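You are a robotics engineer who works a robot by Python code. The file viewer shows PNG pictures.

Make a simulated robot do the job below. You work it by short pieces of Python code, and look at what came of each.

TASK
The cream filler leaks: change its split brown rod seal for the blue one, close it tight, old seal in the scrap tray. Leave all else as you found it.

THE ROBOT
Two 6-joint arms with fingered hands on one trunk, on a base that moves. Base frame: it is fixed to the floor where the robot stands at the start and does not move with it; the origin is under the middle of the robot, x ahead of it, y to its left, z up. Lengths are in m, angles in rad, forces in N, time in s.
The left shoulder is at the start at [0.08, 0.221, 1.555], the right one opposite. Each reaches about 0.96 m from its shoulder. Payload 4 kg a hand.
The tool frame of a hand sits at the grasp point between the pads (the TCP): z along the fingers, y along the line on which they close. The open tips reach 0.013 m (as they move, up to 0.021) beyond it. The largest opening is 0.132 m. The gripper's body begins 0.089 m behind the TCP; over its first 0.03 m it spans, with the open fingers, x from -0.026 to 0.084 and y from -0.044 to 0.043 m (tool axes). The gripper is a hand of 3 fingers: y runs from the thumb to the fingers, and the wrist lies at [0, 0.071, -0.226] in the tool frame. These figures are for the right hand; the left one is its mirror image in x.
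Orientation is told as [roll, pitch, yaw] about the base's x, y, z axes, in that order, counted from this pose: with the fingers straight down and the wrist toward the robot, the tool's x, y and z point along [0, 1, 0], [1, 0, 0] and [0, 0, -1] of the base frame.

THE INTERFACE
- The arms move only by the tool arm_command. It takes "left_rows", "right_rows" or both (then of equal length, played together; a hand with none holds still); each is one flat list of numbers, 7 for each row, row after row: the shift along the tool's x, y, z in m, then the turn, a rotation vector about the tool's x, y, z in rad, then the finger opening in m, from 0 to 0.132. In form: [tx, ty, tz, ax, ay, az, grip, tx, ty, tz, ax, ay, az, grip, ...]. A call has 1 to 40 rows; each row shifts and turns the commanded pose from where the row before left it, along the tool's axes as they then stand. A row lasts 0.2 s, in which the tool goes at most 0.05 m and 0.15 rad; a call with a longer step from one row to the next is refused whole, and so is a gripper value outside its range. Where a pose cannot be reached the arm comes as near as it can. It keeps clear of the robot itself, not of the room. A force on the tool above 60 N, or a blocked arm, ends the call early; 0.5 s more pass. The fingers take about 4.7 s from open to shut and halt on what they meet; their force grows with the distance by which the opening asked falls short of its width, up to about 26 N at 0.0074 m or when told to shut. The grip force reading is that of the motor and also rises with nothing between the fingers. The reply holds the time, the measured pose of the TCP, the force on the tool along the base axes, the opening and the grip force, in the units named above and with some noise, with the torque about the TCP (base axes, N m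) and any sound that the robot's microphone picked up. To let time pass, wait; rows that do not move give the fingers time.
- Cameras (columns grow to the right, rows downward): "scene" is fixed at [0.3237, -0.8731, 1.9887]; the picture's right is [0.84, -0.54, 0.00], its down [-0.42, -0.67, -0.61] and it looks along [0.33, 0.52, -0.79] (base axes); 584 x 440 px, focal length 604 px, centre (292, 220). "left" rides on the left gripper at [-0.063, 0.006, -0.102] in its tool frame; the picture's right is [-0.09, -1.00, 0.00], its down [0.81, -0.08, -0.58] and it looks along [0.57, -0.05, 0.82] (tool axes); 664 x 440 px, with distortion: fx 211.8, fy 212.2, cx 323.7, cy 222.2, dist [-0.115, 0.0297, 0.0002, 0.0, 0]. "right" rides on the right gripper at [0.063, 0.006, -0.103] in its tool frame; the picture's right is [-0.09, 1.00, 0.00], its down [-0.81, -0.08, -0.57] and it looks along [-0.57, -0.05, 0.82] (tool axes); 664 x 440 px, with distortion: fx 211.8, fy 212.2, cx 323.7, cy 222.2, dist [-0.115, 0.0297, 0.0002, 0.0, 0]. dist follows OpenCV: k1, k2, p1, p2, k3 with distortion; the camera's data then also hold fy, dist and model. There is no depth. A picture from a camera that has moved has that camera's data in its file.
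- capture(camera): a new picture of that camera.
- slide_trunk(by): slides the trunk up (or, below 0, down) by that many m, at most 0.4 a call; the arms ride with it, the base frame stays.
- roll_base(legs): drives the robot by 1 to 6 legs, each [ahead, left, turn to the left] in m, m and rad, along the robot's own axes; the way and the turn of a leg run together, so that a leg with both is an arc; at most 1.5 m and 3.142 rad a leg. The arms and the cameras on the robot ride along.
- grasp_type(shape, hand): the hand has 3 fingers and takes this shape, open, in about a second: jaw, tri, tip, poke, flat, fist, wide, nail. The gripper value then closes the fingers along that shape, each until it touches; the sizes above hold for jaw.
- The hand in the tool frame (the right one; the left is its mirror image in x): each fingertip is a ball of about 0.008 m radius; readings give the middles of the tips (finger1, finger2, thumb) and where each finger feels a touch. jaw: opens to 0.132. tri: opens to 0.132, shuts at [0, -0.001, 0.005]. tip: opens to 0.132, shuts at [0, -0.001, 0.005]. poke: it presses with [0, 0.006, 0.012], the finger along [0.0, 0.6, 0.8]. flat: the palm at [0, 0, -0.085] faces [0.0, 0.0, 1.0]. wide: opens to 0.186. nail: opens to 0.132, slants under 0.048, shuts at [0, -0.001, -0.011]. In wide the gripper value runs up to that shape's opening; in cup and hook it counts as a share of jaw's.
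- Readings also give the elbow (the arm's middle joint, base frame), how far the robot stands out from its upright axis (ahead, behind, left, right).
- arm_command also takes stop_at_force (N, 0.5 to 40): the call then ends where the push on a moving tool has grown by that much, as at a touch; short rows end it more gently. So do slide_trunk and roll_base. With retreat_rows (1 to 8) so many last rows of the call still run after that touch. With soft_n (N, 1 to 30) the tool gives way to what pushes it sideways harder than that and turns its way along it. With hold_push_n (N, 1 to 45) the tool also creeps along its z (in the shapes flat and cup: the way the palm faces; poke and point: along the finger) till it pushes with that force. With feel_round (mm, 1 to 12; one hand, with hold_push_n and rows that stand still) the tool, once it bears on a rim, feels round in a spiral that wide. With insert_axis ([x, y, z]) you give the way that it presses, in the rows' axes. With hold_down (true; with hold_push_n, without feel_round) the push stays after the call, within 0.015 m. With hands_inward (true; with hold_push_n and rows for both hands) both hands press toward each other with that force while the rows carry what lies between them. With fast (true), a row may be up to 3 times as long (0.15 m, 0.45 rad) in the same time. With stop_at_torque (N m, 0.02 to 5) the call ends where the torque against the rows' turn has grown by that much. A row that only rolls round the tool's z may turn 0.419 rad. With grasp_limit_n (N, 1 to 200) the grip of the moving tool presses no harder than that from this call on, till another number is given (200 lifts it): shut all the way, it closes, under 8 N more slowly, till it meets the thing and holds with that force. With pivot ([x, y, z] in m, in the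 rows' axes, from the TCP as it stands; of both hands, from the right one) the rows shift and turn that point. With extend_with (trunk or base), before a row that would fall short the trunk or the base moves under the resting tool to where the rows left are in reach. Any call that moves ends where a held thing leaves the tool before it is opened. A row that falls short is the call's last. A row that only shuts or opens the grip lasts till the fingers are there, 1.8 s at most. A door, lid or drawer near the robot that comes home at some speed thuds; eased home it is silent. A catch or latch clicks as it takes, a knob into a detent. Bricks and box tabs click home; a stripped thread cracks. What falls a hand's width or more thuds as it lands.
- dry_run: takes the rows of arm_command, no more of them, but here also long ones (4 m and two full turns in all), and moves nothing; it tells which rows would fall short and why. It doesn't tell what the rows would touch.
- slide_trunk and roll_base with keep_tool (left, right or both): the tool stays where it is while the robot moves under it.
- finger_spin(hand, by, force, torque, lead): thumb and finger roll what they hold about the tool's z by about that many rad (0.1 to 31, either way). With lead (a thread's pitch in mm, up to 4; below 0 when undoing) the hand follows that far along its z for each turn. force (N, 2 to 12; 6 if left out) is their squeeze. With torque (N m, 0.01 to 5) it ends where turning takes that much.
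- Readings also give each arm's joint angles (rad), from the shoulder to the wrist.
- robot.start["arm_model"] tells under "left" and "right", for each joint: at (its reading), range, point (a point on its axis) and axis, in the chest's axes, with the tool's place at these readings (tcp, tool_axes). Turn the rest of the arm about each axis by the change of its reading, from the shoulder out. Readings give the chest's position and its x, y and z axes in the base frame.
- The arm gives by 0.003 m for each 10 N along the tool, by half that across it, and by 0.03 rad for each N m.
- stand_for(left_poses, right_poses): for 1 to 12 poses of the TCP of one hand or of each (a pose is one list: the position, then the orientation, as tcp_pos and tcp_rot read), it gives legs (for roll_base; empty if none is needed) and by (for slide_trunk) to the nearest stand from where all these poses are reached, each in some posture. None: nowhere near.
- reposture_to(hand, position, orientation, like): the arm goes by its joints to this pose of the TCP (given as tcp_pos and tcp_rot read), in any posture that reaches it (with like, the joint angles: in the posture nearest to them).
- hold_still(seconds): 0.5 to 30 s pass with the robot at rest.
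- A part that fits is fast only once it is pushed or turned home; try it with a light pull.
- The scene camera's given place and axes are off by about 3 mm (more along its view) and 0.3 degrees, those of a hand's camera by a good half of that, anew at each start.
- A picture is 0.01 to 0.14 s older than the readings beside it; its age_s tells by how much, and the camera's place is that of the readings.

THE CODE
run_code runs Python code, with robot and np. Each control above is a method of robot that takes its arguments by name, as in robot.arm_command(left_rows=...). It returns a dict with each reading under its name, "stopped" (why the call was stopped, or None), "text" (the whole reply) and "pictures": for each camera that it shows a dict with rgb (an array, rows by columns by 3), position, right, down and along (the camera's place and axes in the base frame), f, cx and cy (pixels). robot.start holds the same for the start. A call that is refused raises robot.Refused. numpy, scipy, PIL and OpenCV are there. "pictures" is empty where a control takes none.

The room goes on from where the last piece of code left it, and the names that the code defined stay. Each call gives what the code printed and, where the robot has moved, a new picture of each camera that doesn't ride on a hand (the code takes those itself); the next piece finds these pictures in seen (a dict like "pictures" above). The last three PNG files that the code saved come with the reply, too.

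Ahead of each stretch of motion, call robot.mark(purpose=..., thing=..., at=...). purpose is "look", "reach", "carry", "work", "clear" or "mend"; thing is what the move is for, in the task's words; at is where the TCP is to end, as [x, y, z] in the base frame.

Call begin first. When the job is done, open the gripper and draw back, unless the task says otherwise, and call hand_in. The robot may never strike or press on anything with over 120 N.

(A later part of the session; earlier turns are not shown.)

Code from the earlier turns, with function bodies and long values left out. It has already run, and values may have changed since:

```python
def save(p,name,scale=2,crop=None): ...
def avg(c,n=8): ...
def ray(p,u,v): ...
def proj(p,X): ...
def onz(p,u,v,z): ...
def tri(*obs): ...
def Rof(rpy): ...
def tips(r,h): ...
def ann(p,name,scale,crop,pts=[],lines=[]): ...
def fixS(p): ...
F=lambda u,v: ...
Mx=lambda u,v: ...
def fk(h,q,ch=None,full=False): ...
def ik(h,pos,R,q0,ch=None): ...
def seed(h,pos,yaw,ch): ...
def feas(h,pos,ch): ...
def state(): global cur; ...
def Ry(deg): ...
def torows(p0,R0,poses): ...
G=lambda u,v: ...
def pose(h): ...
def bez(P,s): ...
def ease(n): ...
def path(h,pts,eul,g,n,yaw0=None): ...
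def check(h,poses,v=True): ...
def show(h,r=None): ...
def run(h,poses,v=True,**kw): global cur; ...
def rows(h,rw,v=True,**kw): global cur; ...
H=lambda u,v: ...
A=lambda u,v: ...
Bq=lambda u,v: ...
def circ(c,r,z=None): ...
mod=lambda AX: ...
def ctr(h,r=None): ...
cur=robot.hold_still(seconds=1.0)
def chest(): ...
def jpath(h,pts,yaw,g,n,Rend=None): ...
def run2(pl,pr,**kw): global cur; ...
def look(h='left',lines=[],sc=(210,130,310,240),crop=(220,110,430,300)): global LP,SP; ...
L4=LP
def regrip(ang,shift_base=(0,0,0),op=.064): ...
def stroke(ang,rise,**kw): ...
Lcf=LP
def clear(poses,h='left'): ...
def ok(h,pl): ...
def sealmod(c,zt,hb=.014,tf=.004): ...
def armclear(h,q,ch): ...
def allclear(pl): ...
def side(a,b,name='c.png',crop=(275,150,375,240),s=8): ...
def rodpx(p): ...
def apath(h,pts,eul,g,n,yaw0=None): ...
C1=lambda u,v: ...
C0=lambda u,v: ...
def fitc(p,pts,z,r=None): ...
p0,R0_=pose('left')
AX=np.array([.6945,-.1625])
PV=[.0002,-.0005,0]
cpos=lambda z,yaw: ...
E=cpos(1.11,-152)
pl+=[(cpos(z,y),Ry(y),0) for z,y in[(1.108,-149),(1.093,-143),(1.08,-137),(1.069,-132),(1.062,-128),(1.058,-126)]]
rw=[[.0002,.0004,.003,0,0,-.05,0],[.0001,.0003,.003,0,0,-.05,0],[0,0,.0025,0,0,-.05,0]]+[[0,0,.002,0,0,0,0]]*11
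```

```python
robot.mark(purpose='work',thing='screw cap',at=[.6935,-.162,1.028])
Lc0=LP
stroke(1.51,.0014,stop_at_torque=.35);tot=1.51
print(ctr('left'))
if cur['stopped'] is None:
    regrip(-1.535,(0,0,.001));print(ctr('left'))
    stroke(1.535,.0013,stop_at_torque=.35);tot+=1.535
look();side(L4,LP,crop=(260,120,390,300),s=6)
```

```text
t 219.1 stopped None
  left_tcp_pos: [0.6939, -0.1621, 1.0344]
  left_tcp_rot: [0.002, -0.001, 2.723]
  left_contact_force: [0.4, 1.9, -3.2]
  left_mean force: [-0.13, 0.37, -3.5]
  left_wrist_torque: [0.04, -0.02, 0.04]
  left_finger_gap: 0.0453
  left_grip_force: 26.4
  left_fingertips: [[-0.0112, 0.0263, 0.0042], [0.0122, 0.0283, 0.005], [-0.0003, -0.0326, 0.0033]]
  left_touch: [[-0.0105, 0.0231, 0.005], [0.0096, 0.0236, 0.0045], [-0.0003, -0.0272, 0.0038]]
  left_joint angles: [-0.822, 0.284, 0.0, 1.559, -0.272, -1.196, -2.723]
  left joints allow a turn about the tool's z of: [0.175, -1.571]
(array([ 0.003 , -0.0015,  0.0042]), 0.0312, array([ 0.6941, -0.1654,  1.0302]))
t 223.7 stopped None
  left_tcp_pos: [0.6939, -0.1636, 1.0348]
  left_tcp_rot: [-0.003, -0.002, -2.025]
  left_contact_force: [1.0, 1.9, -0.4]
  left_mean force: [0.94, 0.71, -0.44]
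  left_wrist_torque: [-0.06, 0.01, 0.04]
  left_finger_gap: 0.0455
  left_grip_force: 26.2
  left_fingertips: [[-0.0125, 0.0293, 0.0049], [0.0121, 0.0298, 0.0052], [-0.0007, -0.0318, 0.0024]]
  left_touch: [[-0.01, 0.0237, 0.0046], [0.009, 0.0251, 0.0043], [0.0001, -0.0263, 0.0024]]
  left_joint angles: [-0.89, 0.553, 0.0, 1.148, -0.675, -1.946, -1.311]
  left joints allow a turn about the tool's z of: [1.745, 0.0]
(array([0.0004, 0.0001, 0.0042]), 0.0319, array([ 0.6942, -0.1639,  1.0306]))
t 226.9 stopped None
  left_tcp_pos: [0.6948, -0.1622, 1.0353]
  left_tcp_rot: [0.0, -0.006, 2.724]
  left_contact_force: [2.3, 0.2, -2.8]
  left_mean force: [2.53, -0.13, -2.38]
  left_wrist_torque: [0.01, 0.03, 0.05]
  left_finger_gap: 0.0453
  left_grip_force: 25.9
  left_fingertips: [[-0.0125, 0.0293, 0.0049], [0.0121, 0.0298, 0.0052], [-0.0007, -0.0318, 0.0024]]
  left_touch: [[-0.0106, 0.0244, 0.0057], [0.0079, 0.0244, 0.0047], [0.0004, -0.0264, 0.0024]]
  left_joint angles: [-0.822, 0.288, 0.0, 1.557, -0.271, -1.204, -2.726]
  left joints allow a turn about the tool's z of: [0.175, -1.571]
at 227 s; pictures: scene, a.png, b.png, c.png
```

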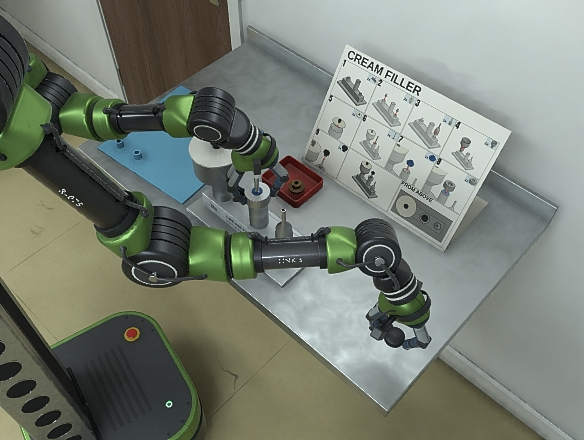

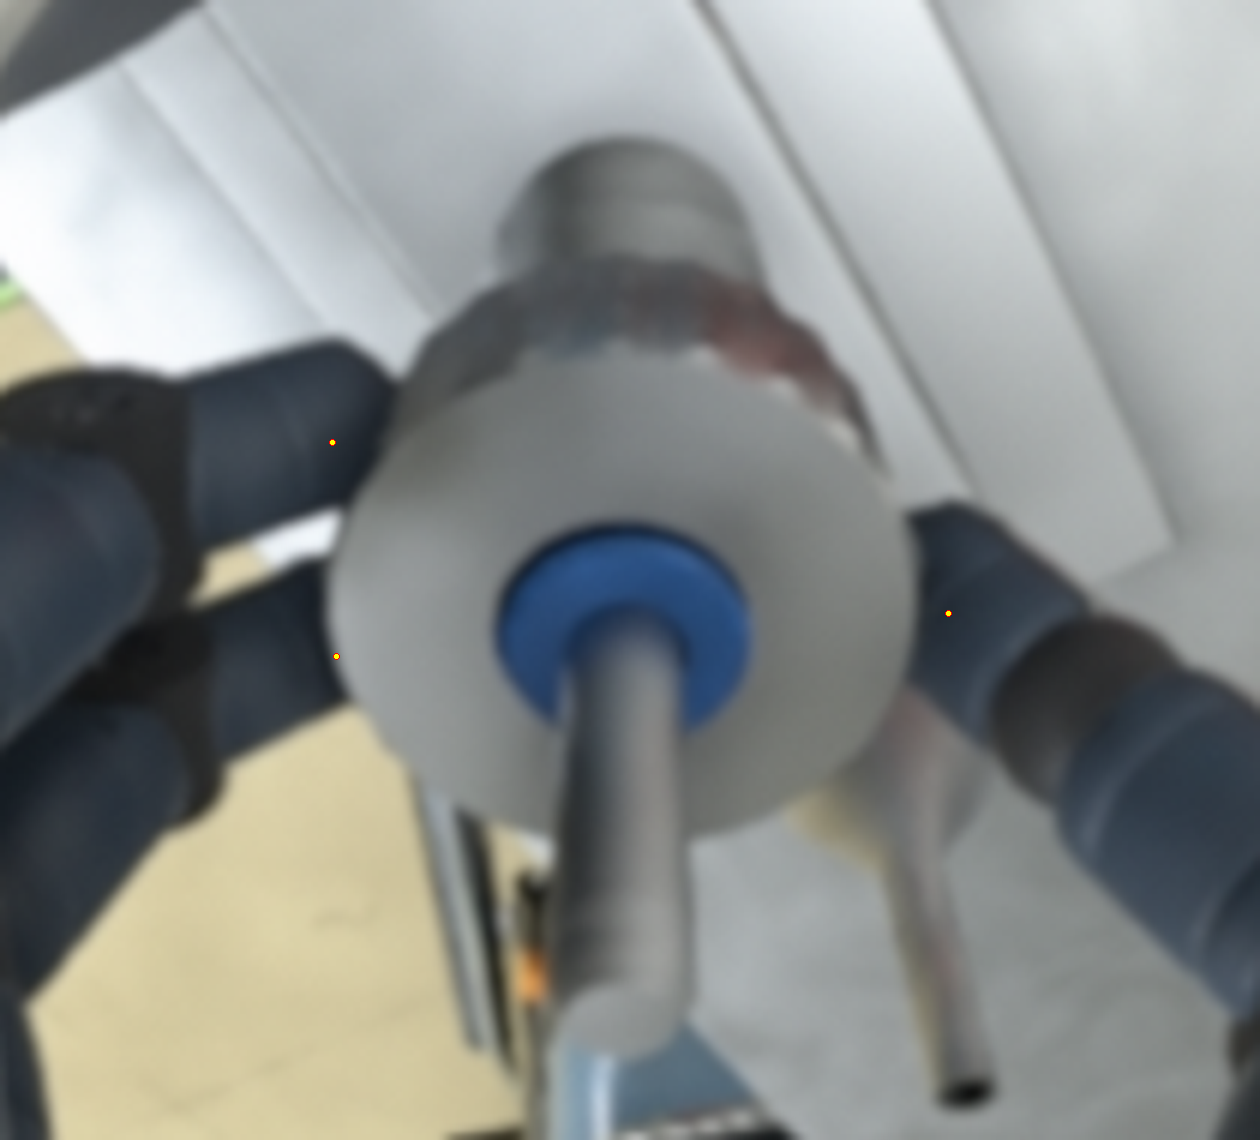

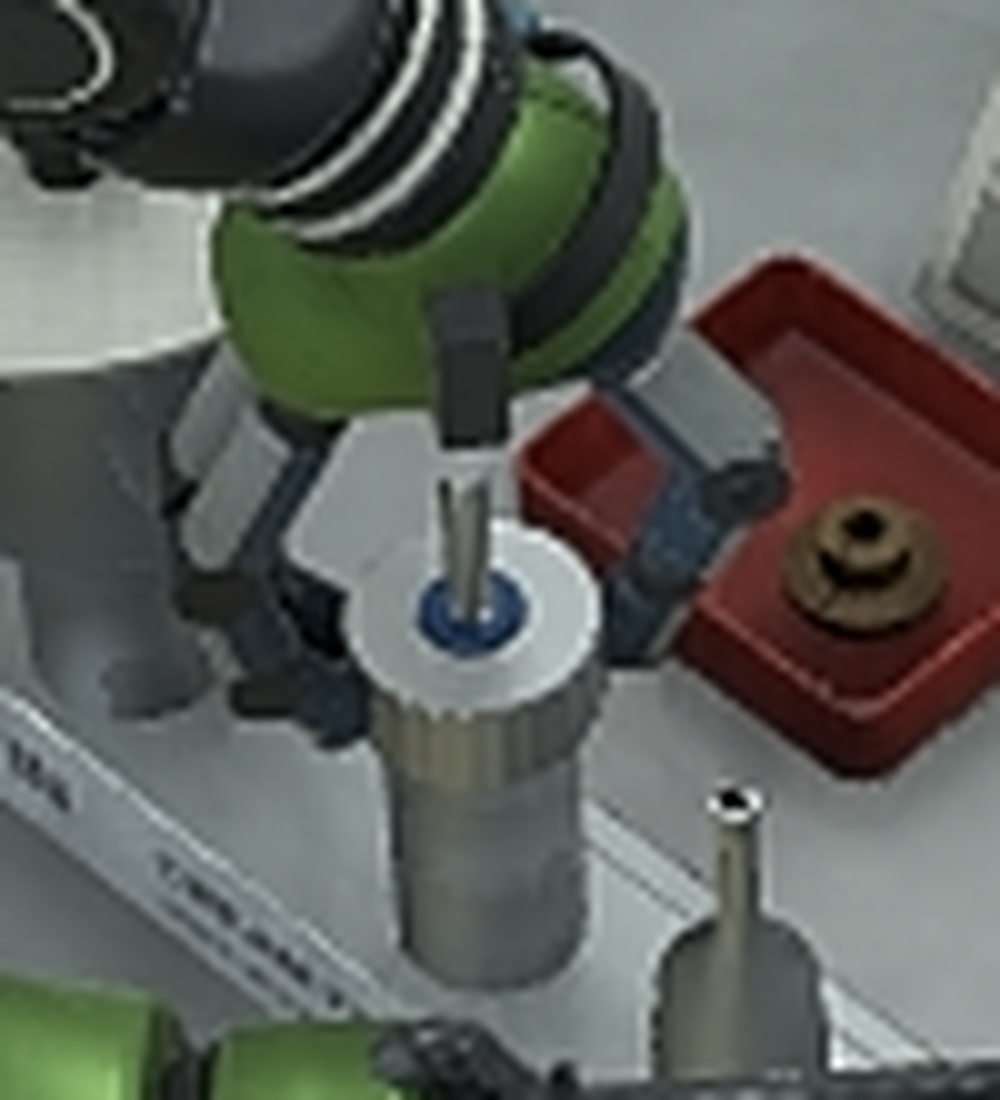

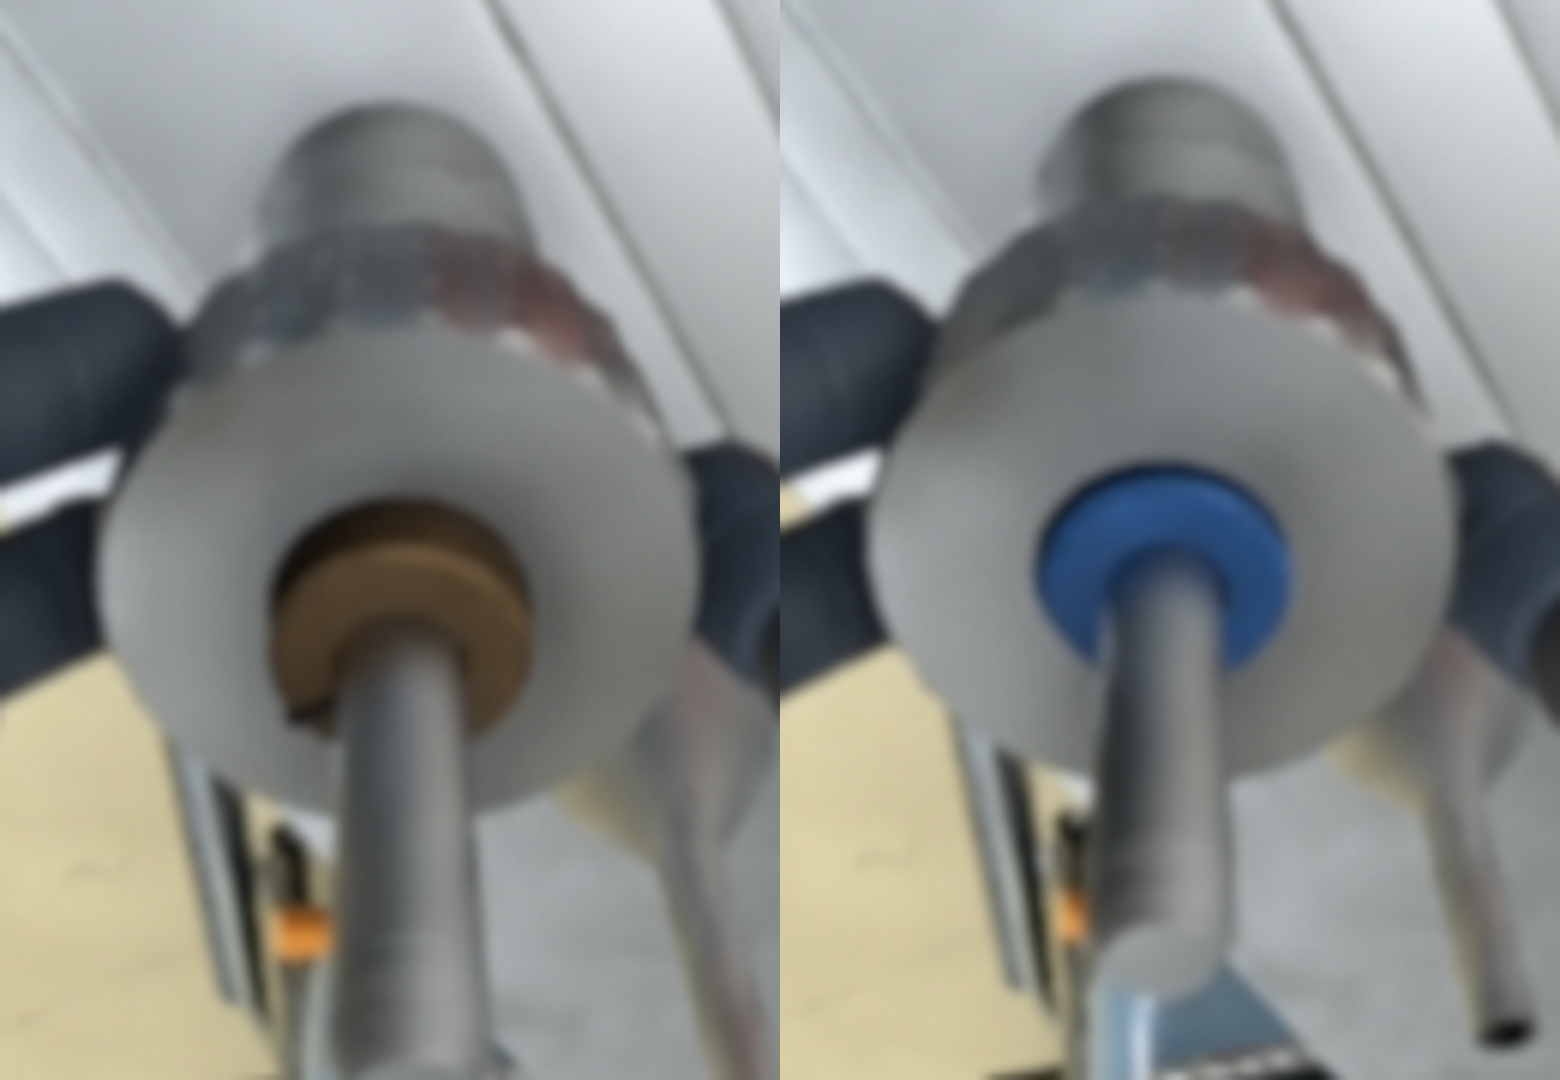

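```python
import io,contextlib
def quiet(f,*a,**k):
    b=io.StringIO()
    with contextlib.redirect_stdout(b): f(*a,**k)
    print(cur['time'],cur['left_tcp_pos'],cur['left_tcp_rot'],cur.get('left_mean force'),cur['left_wrist_torque'],cur['left_grip_force'],ctr('left')[0],cur['stopped'],cur.get('heard'))
PV=[.0003,-.0004,0];sh=(.0003,0,-.003)
for i in range(5):
    quiet(regrip,-1.535,sh);sh=(0,0,.0003)
    if cur['stopped']: break
    quiet(stroke,1.535,-.0008,stop_at_torque=.35);tot+=1.535
    if cur['stopped'] or np.linalg.norm(cur['left_mean force'])>8: break
print(tot/6.283)
look();side(L4,LP,crop=(260,120,390,300),s=6)
```

```text
231.6 [0.6952, -0.1619, 1.0328] [0.0, -0.001, -2.027] [0.57, 1.58, 0.15] [-0.04, 0.03, 0.05] 25.9 [0.0012 0.0009 0.0041] None None
234.7 [0.6957, -0.1621, 1.0325] [-0.006, -0.001, 2.719] [3.76, -1.3, 0.14] [0.01, 0.01, 0.04] 26.4 [-0.0001 -0.      0.0041] None None
240.2 [0.6952, -0.1616, 1.0324] [0.0, -0.004, -2.022] [0.8, 0.82, -0.19] [-0.07, 0.05, 0.05] 26.0 [-0.0004  0.0002  0.0045] None None
243.2 [0.6943, -0.1632, 1.0302] [0.0, 0.0, 2.728] [2.05, -0.2, -0.11] [0.04, 0.1, 0.03] 25.4 [-0.0004  0.0002  0.0045] None None
247.8 [0.6946, -0.162, 1.0315] [0.001, 0.001, -2.027] [1.04, 1.75, -0.18] [-0.03, 0.02, 0.01] 25.7 [-0.0014  0.0004  0.0047] None None
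251.2 [0.6954, -0.1636, 1.0316] [0.0, -0.001, 2.726] [4.02, -1.01, -0.31] [0.01, 0.02, 0.06] 26.1 [-0.0014  0.0004  0.0047] None None
255.6 [0.6954, -0.1631, 1.0314] [0.0, -0.004, -2.018] [0.7, 1.05, 0.25] [-0.1, 0.06, 0.04] 26.0 [-0.0014  0.0004  0.0047] None None
258.7 [0.6959, -0.1625, 1.0302] [0.004, -0.003, 2.727] [2.62, -0.62, 0.41] [0.08, 0.05, 0.03] 26.2 [-0.0008  0.0003  0.0045] None None
263.3 [0.6938, -0.1627, 1.0309] [0.001, -0.003, -2.024] [-0.42, 1.95, -0.44] [-0.09, 0.07, 0.01] 25.8 [-0.0008  0.0003  0.0045] None None
266.4 [0.6951, -0.1621, 1.0302] [-0.003, 0.001, 2.727] [3.71, 2.19, 0.23] [0.09, 0.13, 0.04] 25.9 [-0.0008  0.      0.0043] None None
1.7061913098838135
at 266 s; pictures: scene, a.png, b.png, c.png
```

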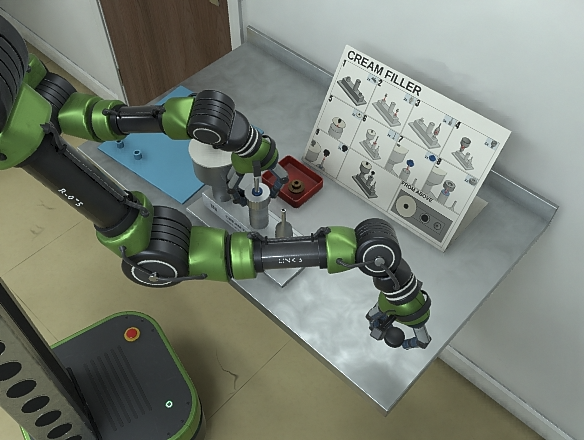

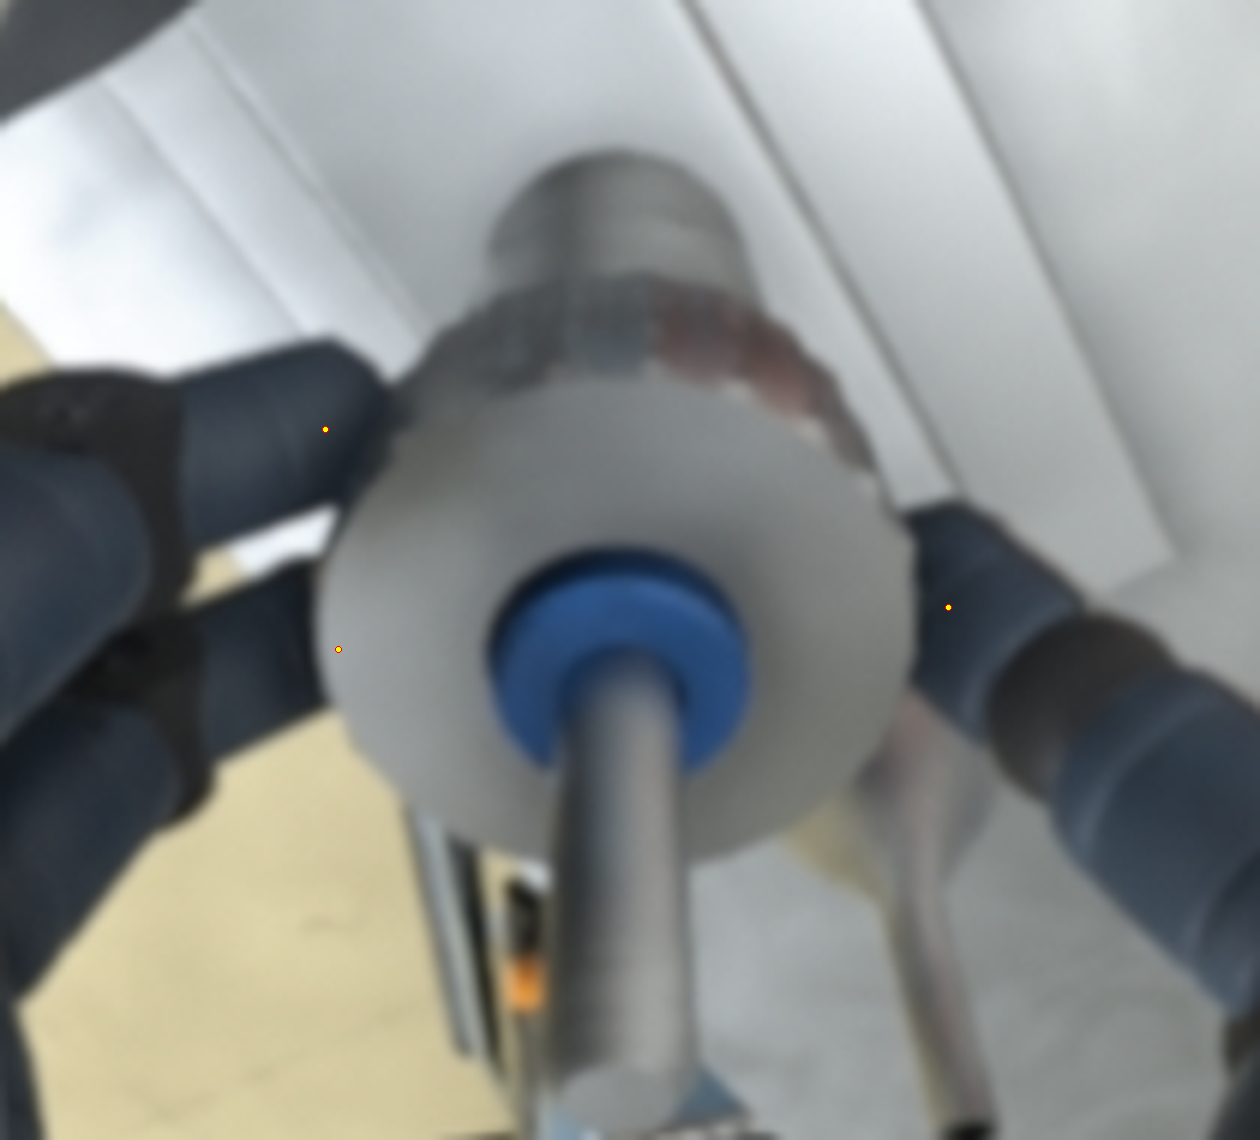

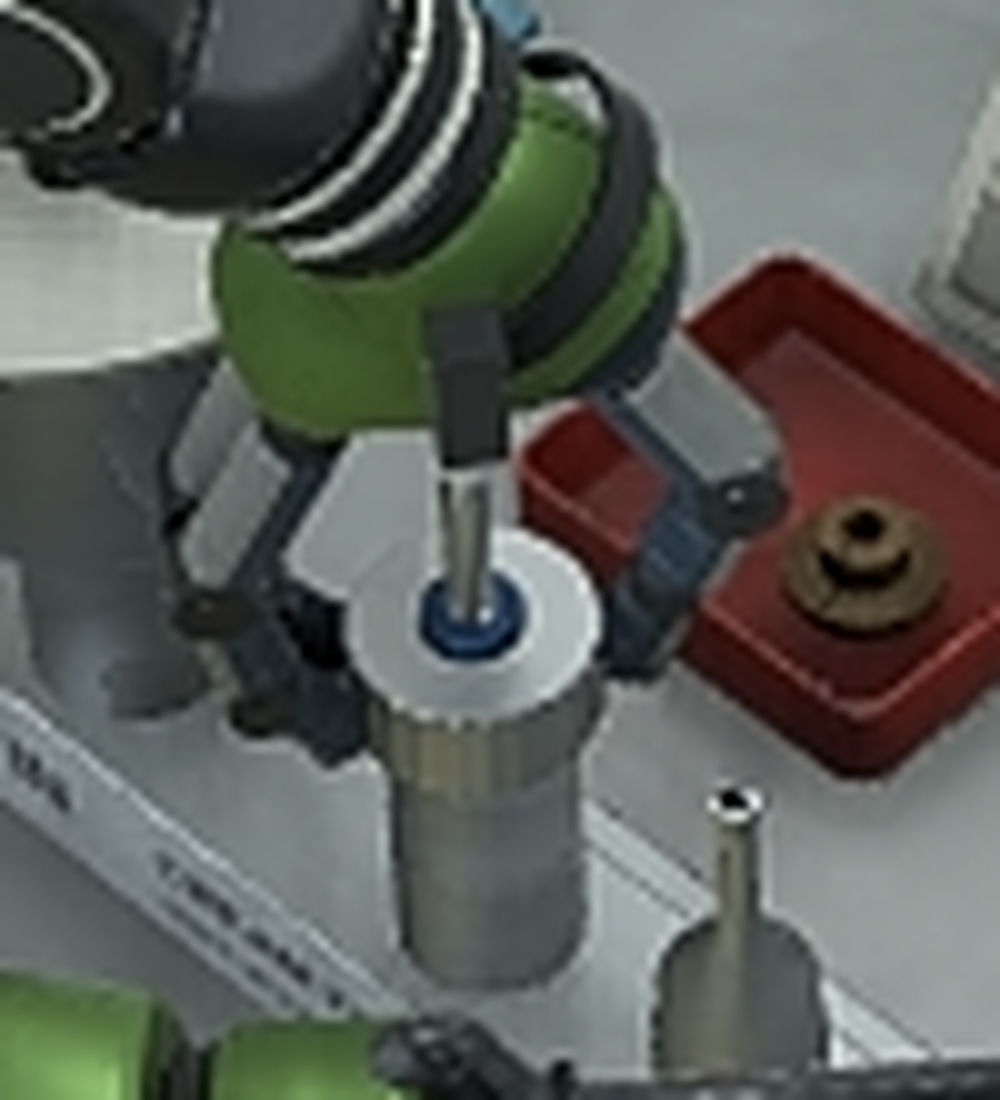

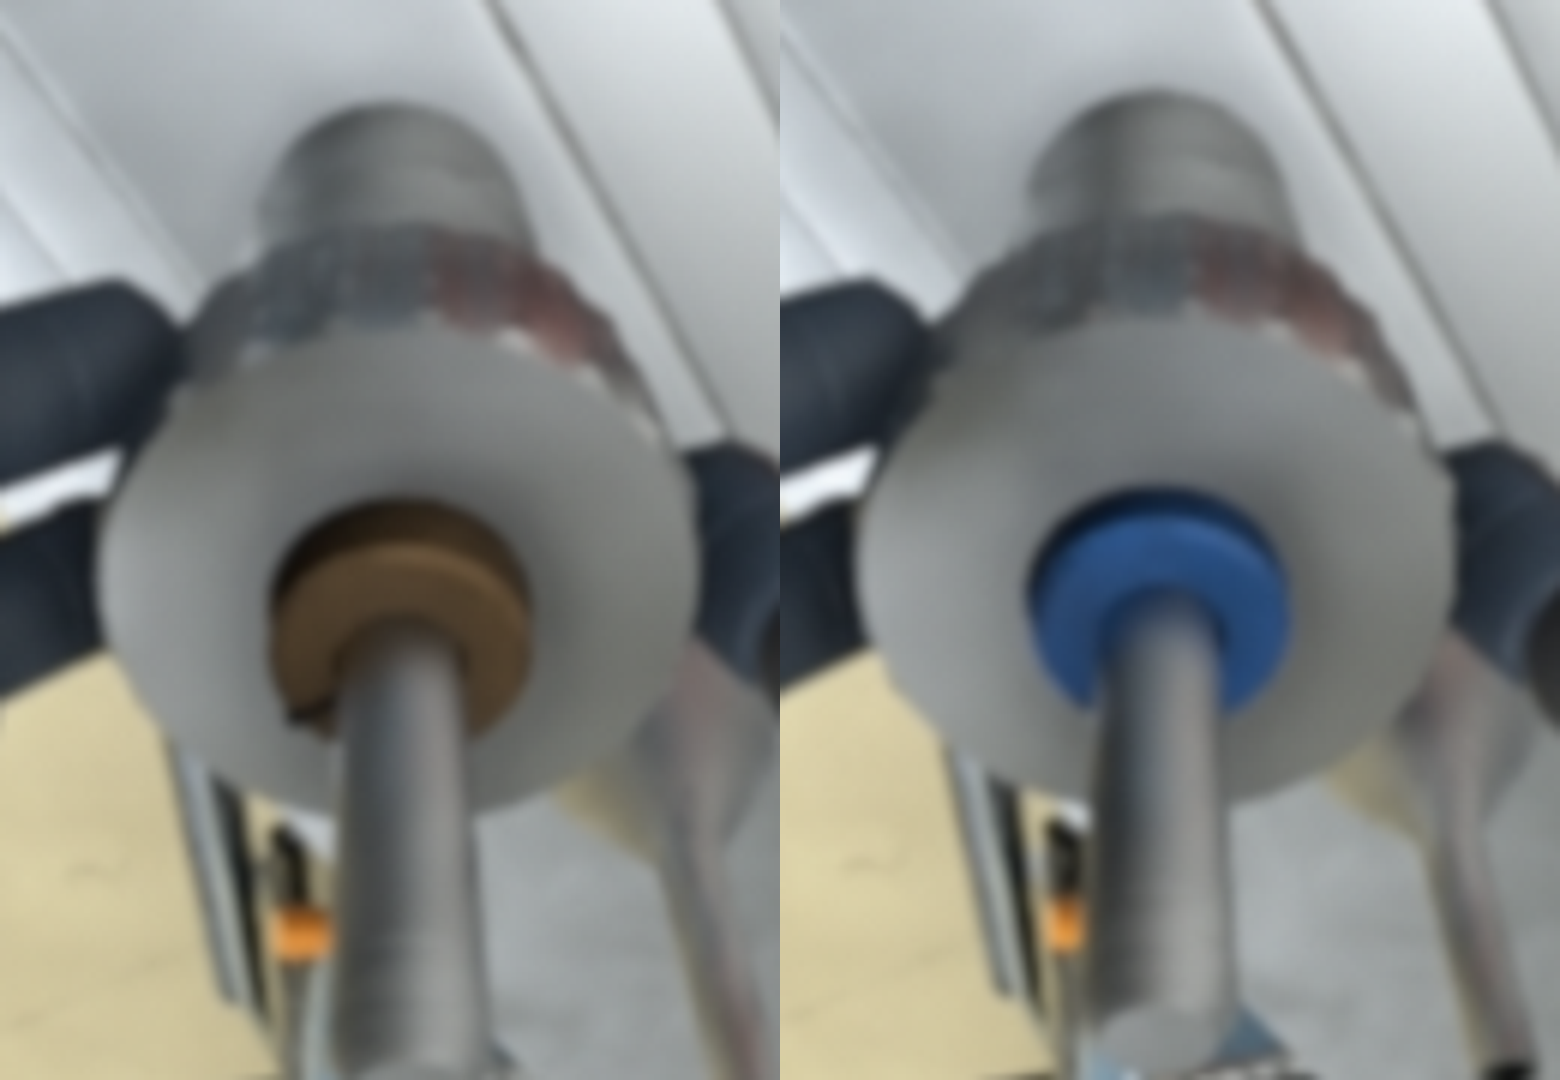

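```python
for i in range(7):
    quiet(regrip,-1.535,(0,0,.0003))
    if cur['stopped']: break
    y0=cur['left_tcp_rot'][2]
    quiet(stroke,1.535,-.0008,stop_at_torque=.3);tot+=(y0-cur['left_tcp_rot'][2])%(2*np.pi)
    if cur['stopped'] or np.linalg.norm(cur['left_mean force'])>8 or cur['left_wrist_torque'][2]>.2: break
print(tot/6.283);show('left')
look();side(L4,LP,crop=(260,120,390,300),s=6)
```

```text
271.8 [0.6942, -0.1627, 1.0311] [0.001, -0.005, -2.024] [0.15, 1.7, 0.12] [-0.08, 0.01, -0.01] 25.8 [-0.0012  0.0001  0.0042] None None
274.8 [0.6954, -0.1627, 1.0295] [-0.004, -0.004, 2.73] [2.43, 0.17, -0.1] [0.02, 0.04, 0.02] 26.2 [ 0.0004 -0.0002  0.0042] None None
279.4 [0.694, -0.1616, 1.0301] [0.0, -0.006, -2.022] [1.08, 1.57, -0.04] [-0.05, 0.02, -0.02] 25.9 [-0.0008  0.0002  0.0043] None None
282.5 [0.696, -0.1623, 1.0281] [-0.004, 0.0, 2.727] [4.14, -1.58, -0.1] [0.01, 0.09, 0.03] 26.3 [0.0002 0.     0.0043] None None
288.1 [0.6961, -0.162, 1.0287] [0.0, -0.002, -2.021] [1.22, 0.8, 0.09] [-0.02, 0.02, -0.04] 26.7 [0.0002 0.     0.0043] None None
291.1 [0.695, -0.1623, 1.0275] [-0.001, -0.001, 2.731] [2.06, -0.16, -0.22] [0.0, -0.02, 0.02] 26.0 [0.0009 0.0002 0.0043] None None
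296.3 [0.6937, -0.1627, 1.0277] [0.002, -0.006, -2.023] [0.68, 0.95, 0.09] [-0.07, 0.03, 0.0] 26.3 [0.0009 0.0002 0.0043] None None
299.3 [0.6948, -0.1626, 1.0287] [-0.004, -0.003, 2.726] [3.94, -1.78, 0.04] [0.01, 0.09, 0.04] 26.5 [ 0.0009 -0.0003  0.0042] None None
304.0 [0.6946, -0.1627, 1.0277] [-0.001, -0.001, -2.019] [0.39, 0.99, 0.06] [-0.07, 0.03, 0.01] 26.2 [0.0013 0.0003 0.0042] None None
307.1 [0.6958, -0.1622, 1.0274] [0.002, -0.001, 2.73] [3.29, -1.21, 0.14] [0.02, 0.03, 0.04] 25.6 [-0.      0.      0.0044] None None
311.7 [0.6935, -0.162, 1.0272] [-0.002, 0.0, -2.02] [1.13, 0.9, 0.09] [-0.09, 0.02, 0.04] 26.3 [0.001  0.0002 0.0042] None None
314.2 [0.6949, -0.161, 1.0272] [-0.005, -0.005, -3.09] None [0.02, 0.03, -0.15] 25.8 [ 0.0026 -0.0002  0.0043] stopped in row 10 (left hand): the torque grew by the amount asked; the commanded pose is now the measured one None
3.0961207282982537
t 314.2 stopped stopped in row 10 (left hand): the torque grew by the amount asked; the commanded pose is now the measured one
  left_tcp_pos: [0.6949, -0.161, 1.0272]
  left_tcp_rot: [-0.005, -0.005, -3.09]
  left_contact_force: [2.2, 3.1, -0.1]
  left_wrist_torque: [0.02, 0.03, -0.15]
  left_finger_gap: 0.0452
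  left_grip_force: 25.8
  left_fingertips: [[-0.0113, 0.028, 0.0056], [0.0114, 0.03, 0.0046], [-0.0006, -0.0315, 0.0028]]
  left_touch: [[-0.0106, 0.0235, 0.005], [0.0089, 0.0245, 0.0056], [0.0001, -0.0264, 0.0029]]
  left_joint angles: [-0.874, 0.34, 0.0, 1.457, -0.552, -1.368, -2.225]
  left joints allow a turn about the tool's z of: [0.698, -1.222]
  stopped in row 10 (left hand): the torque grew by the amount asked; the commanded pose is now the measured one
at 314 s; pictures: scene, a.png, b.png, c.png
```

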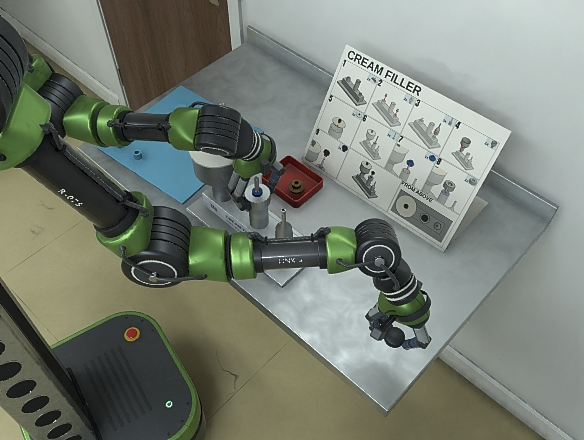

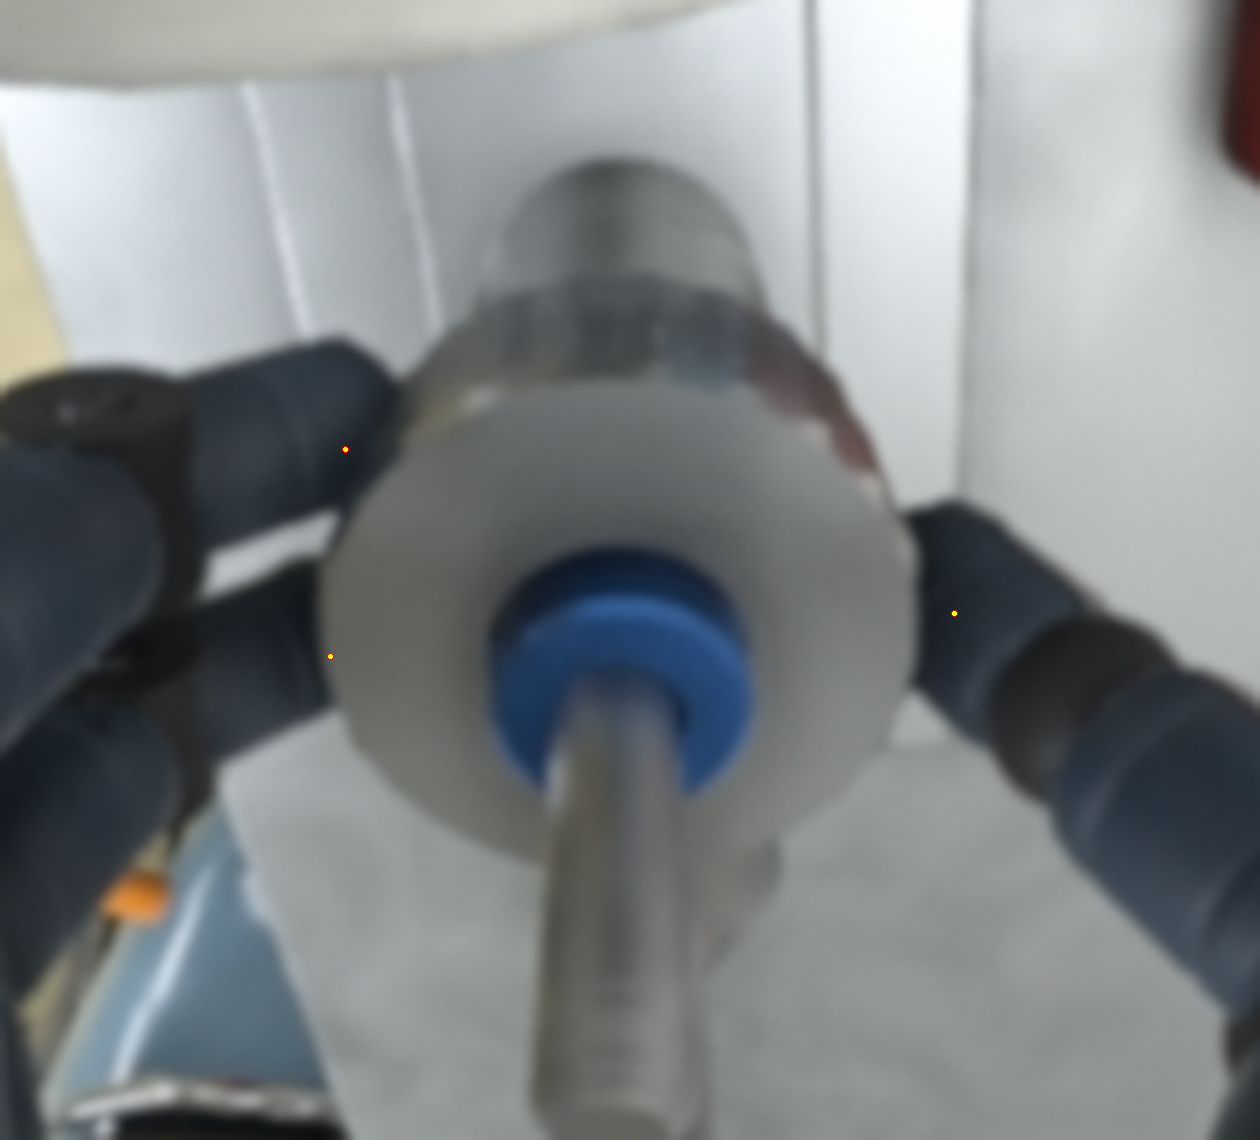

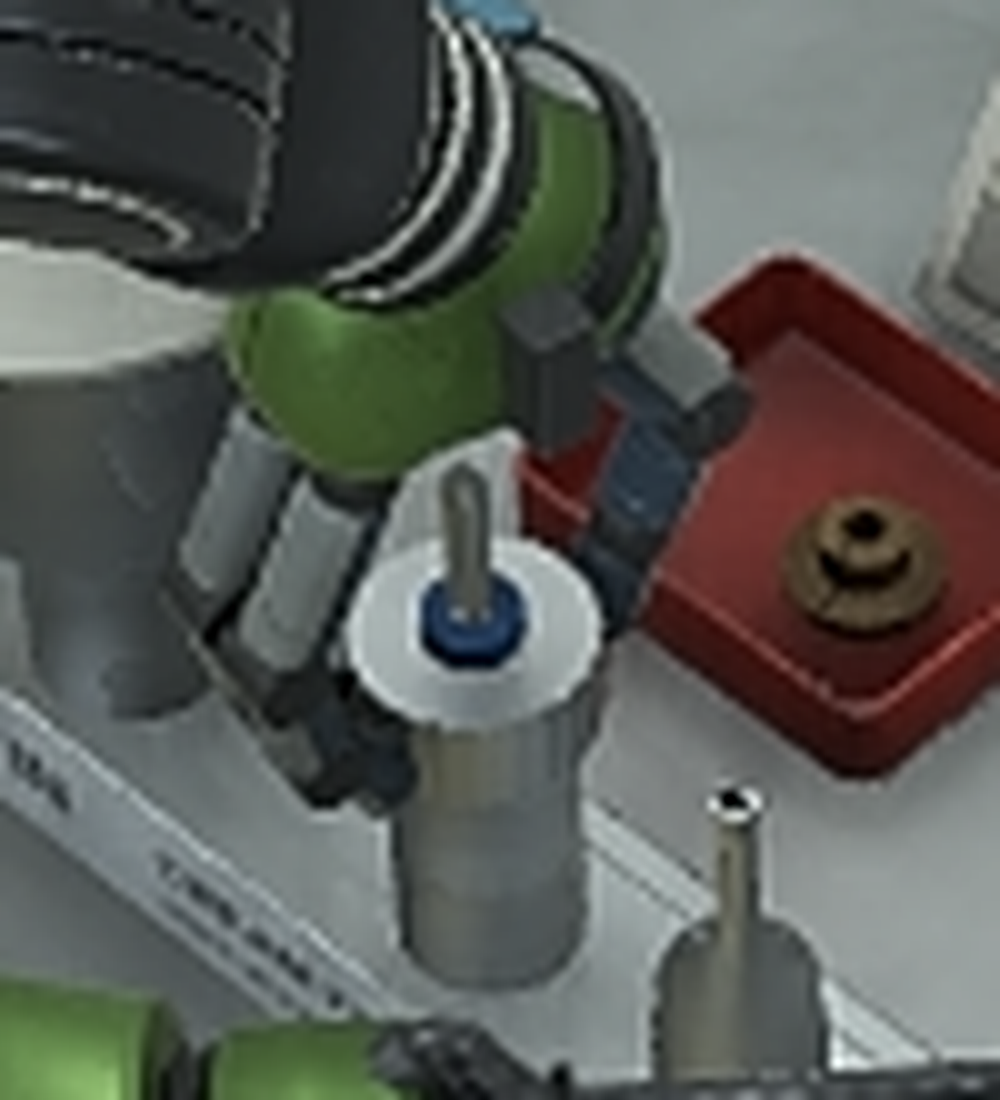

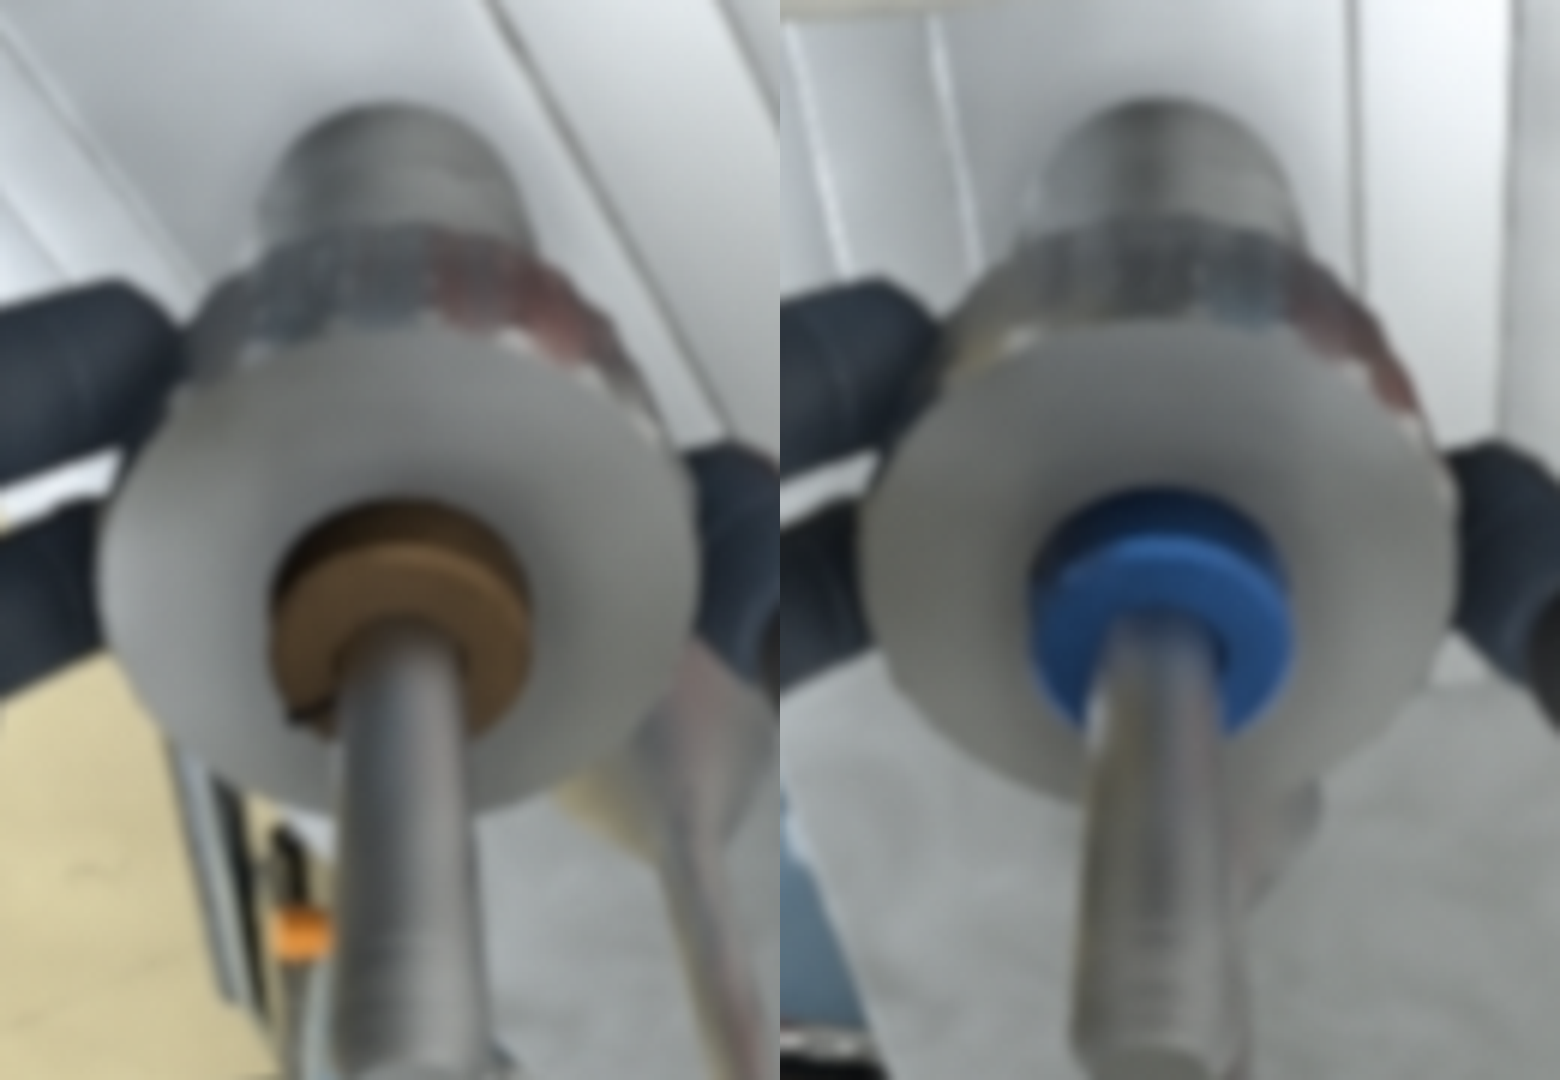

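```python
Lt0=LP
for i in range(8):
    quiet(rows,'left',[[0,0,0,0,0,.01,0]]*2+[[0]*7]*2,pivot=PV)
    if cur['stopped'] or cur['left_wrist_torque'][2]>.42 or cur.get('heard'): break
look();side(Lt0,LP,crop=(260,120,390,300),s=6)
```

```text
315.0 [0.6949, -0.1609, 1.0272] [-0.008, -0.007, -3.105] [1.72, 0.43, 0.09] [0.04, 0.02, 0.01] 26.3 [ 0.0026 -0.0002  0.0043] None None
315.9 [0.6948, -0.1609, 1.0272] [-0.005, -0.006, -3.121] [2.46, -0.08, 0.04] [-0.01, 0.05, 0.19] 26.1 [ 0.0026 -0.0002  0.0043] None None
316.8 [0.6949, -0.1609, 1.0272] [-0.006, -0.006, -3.137] [2.18, -0.6, 0.14] [-0.03, 0.01, 0.36] 26.2 [0.0005 0.0002 0.0043] None None
317.7 [0.6949, -0.1609, 1.0272] [-0.004, -0.009, 3.133] [1.93, 0.3, 0.08] [-0.02, 0.01, 0.48] 26.1 [0.0005 0.0002 0.0043] None None
at 318 s; pictures: scene, a.png, b.png, c.png
```

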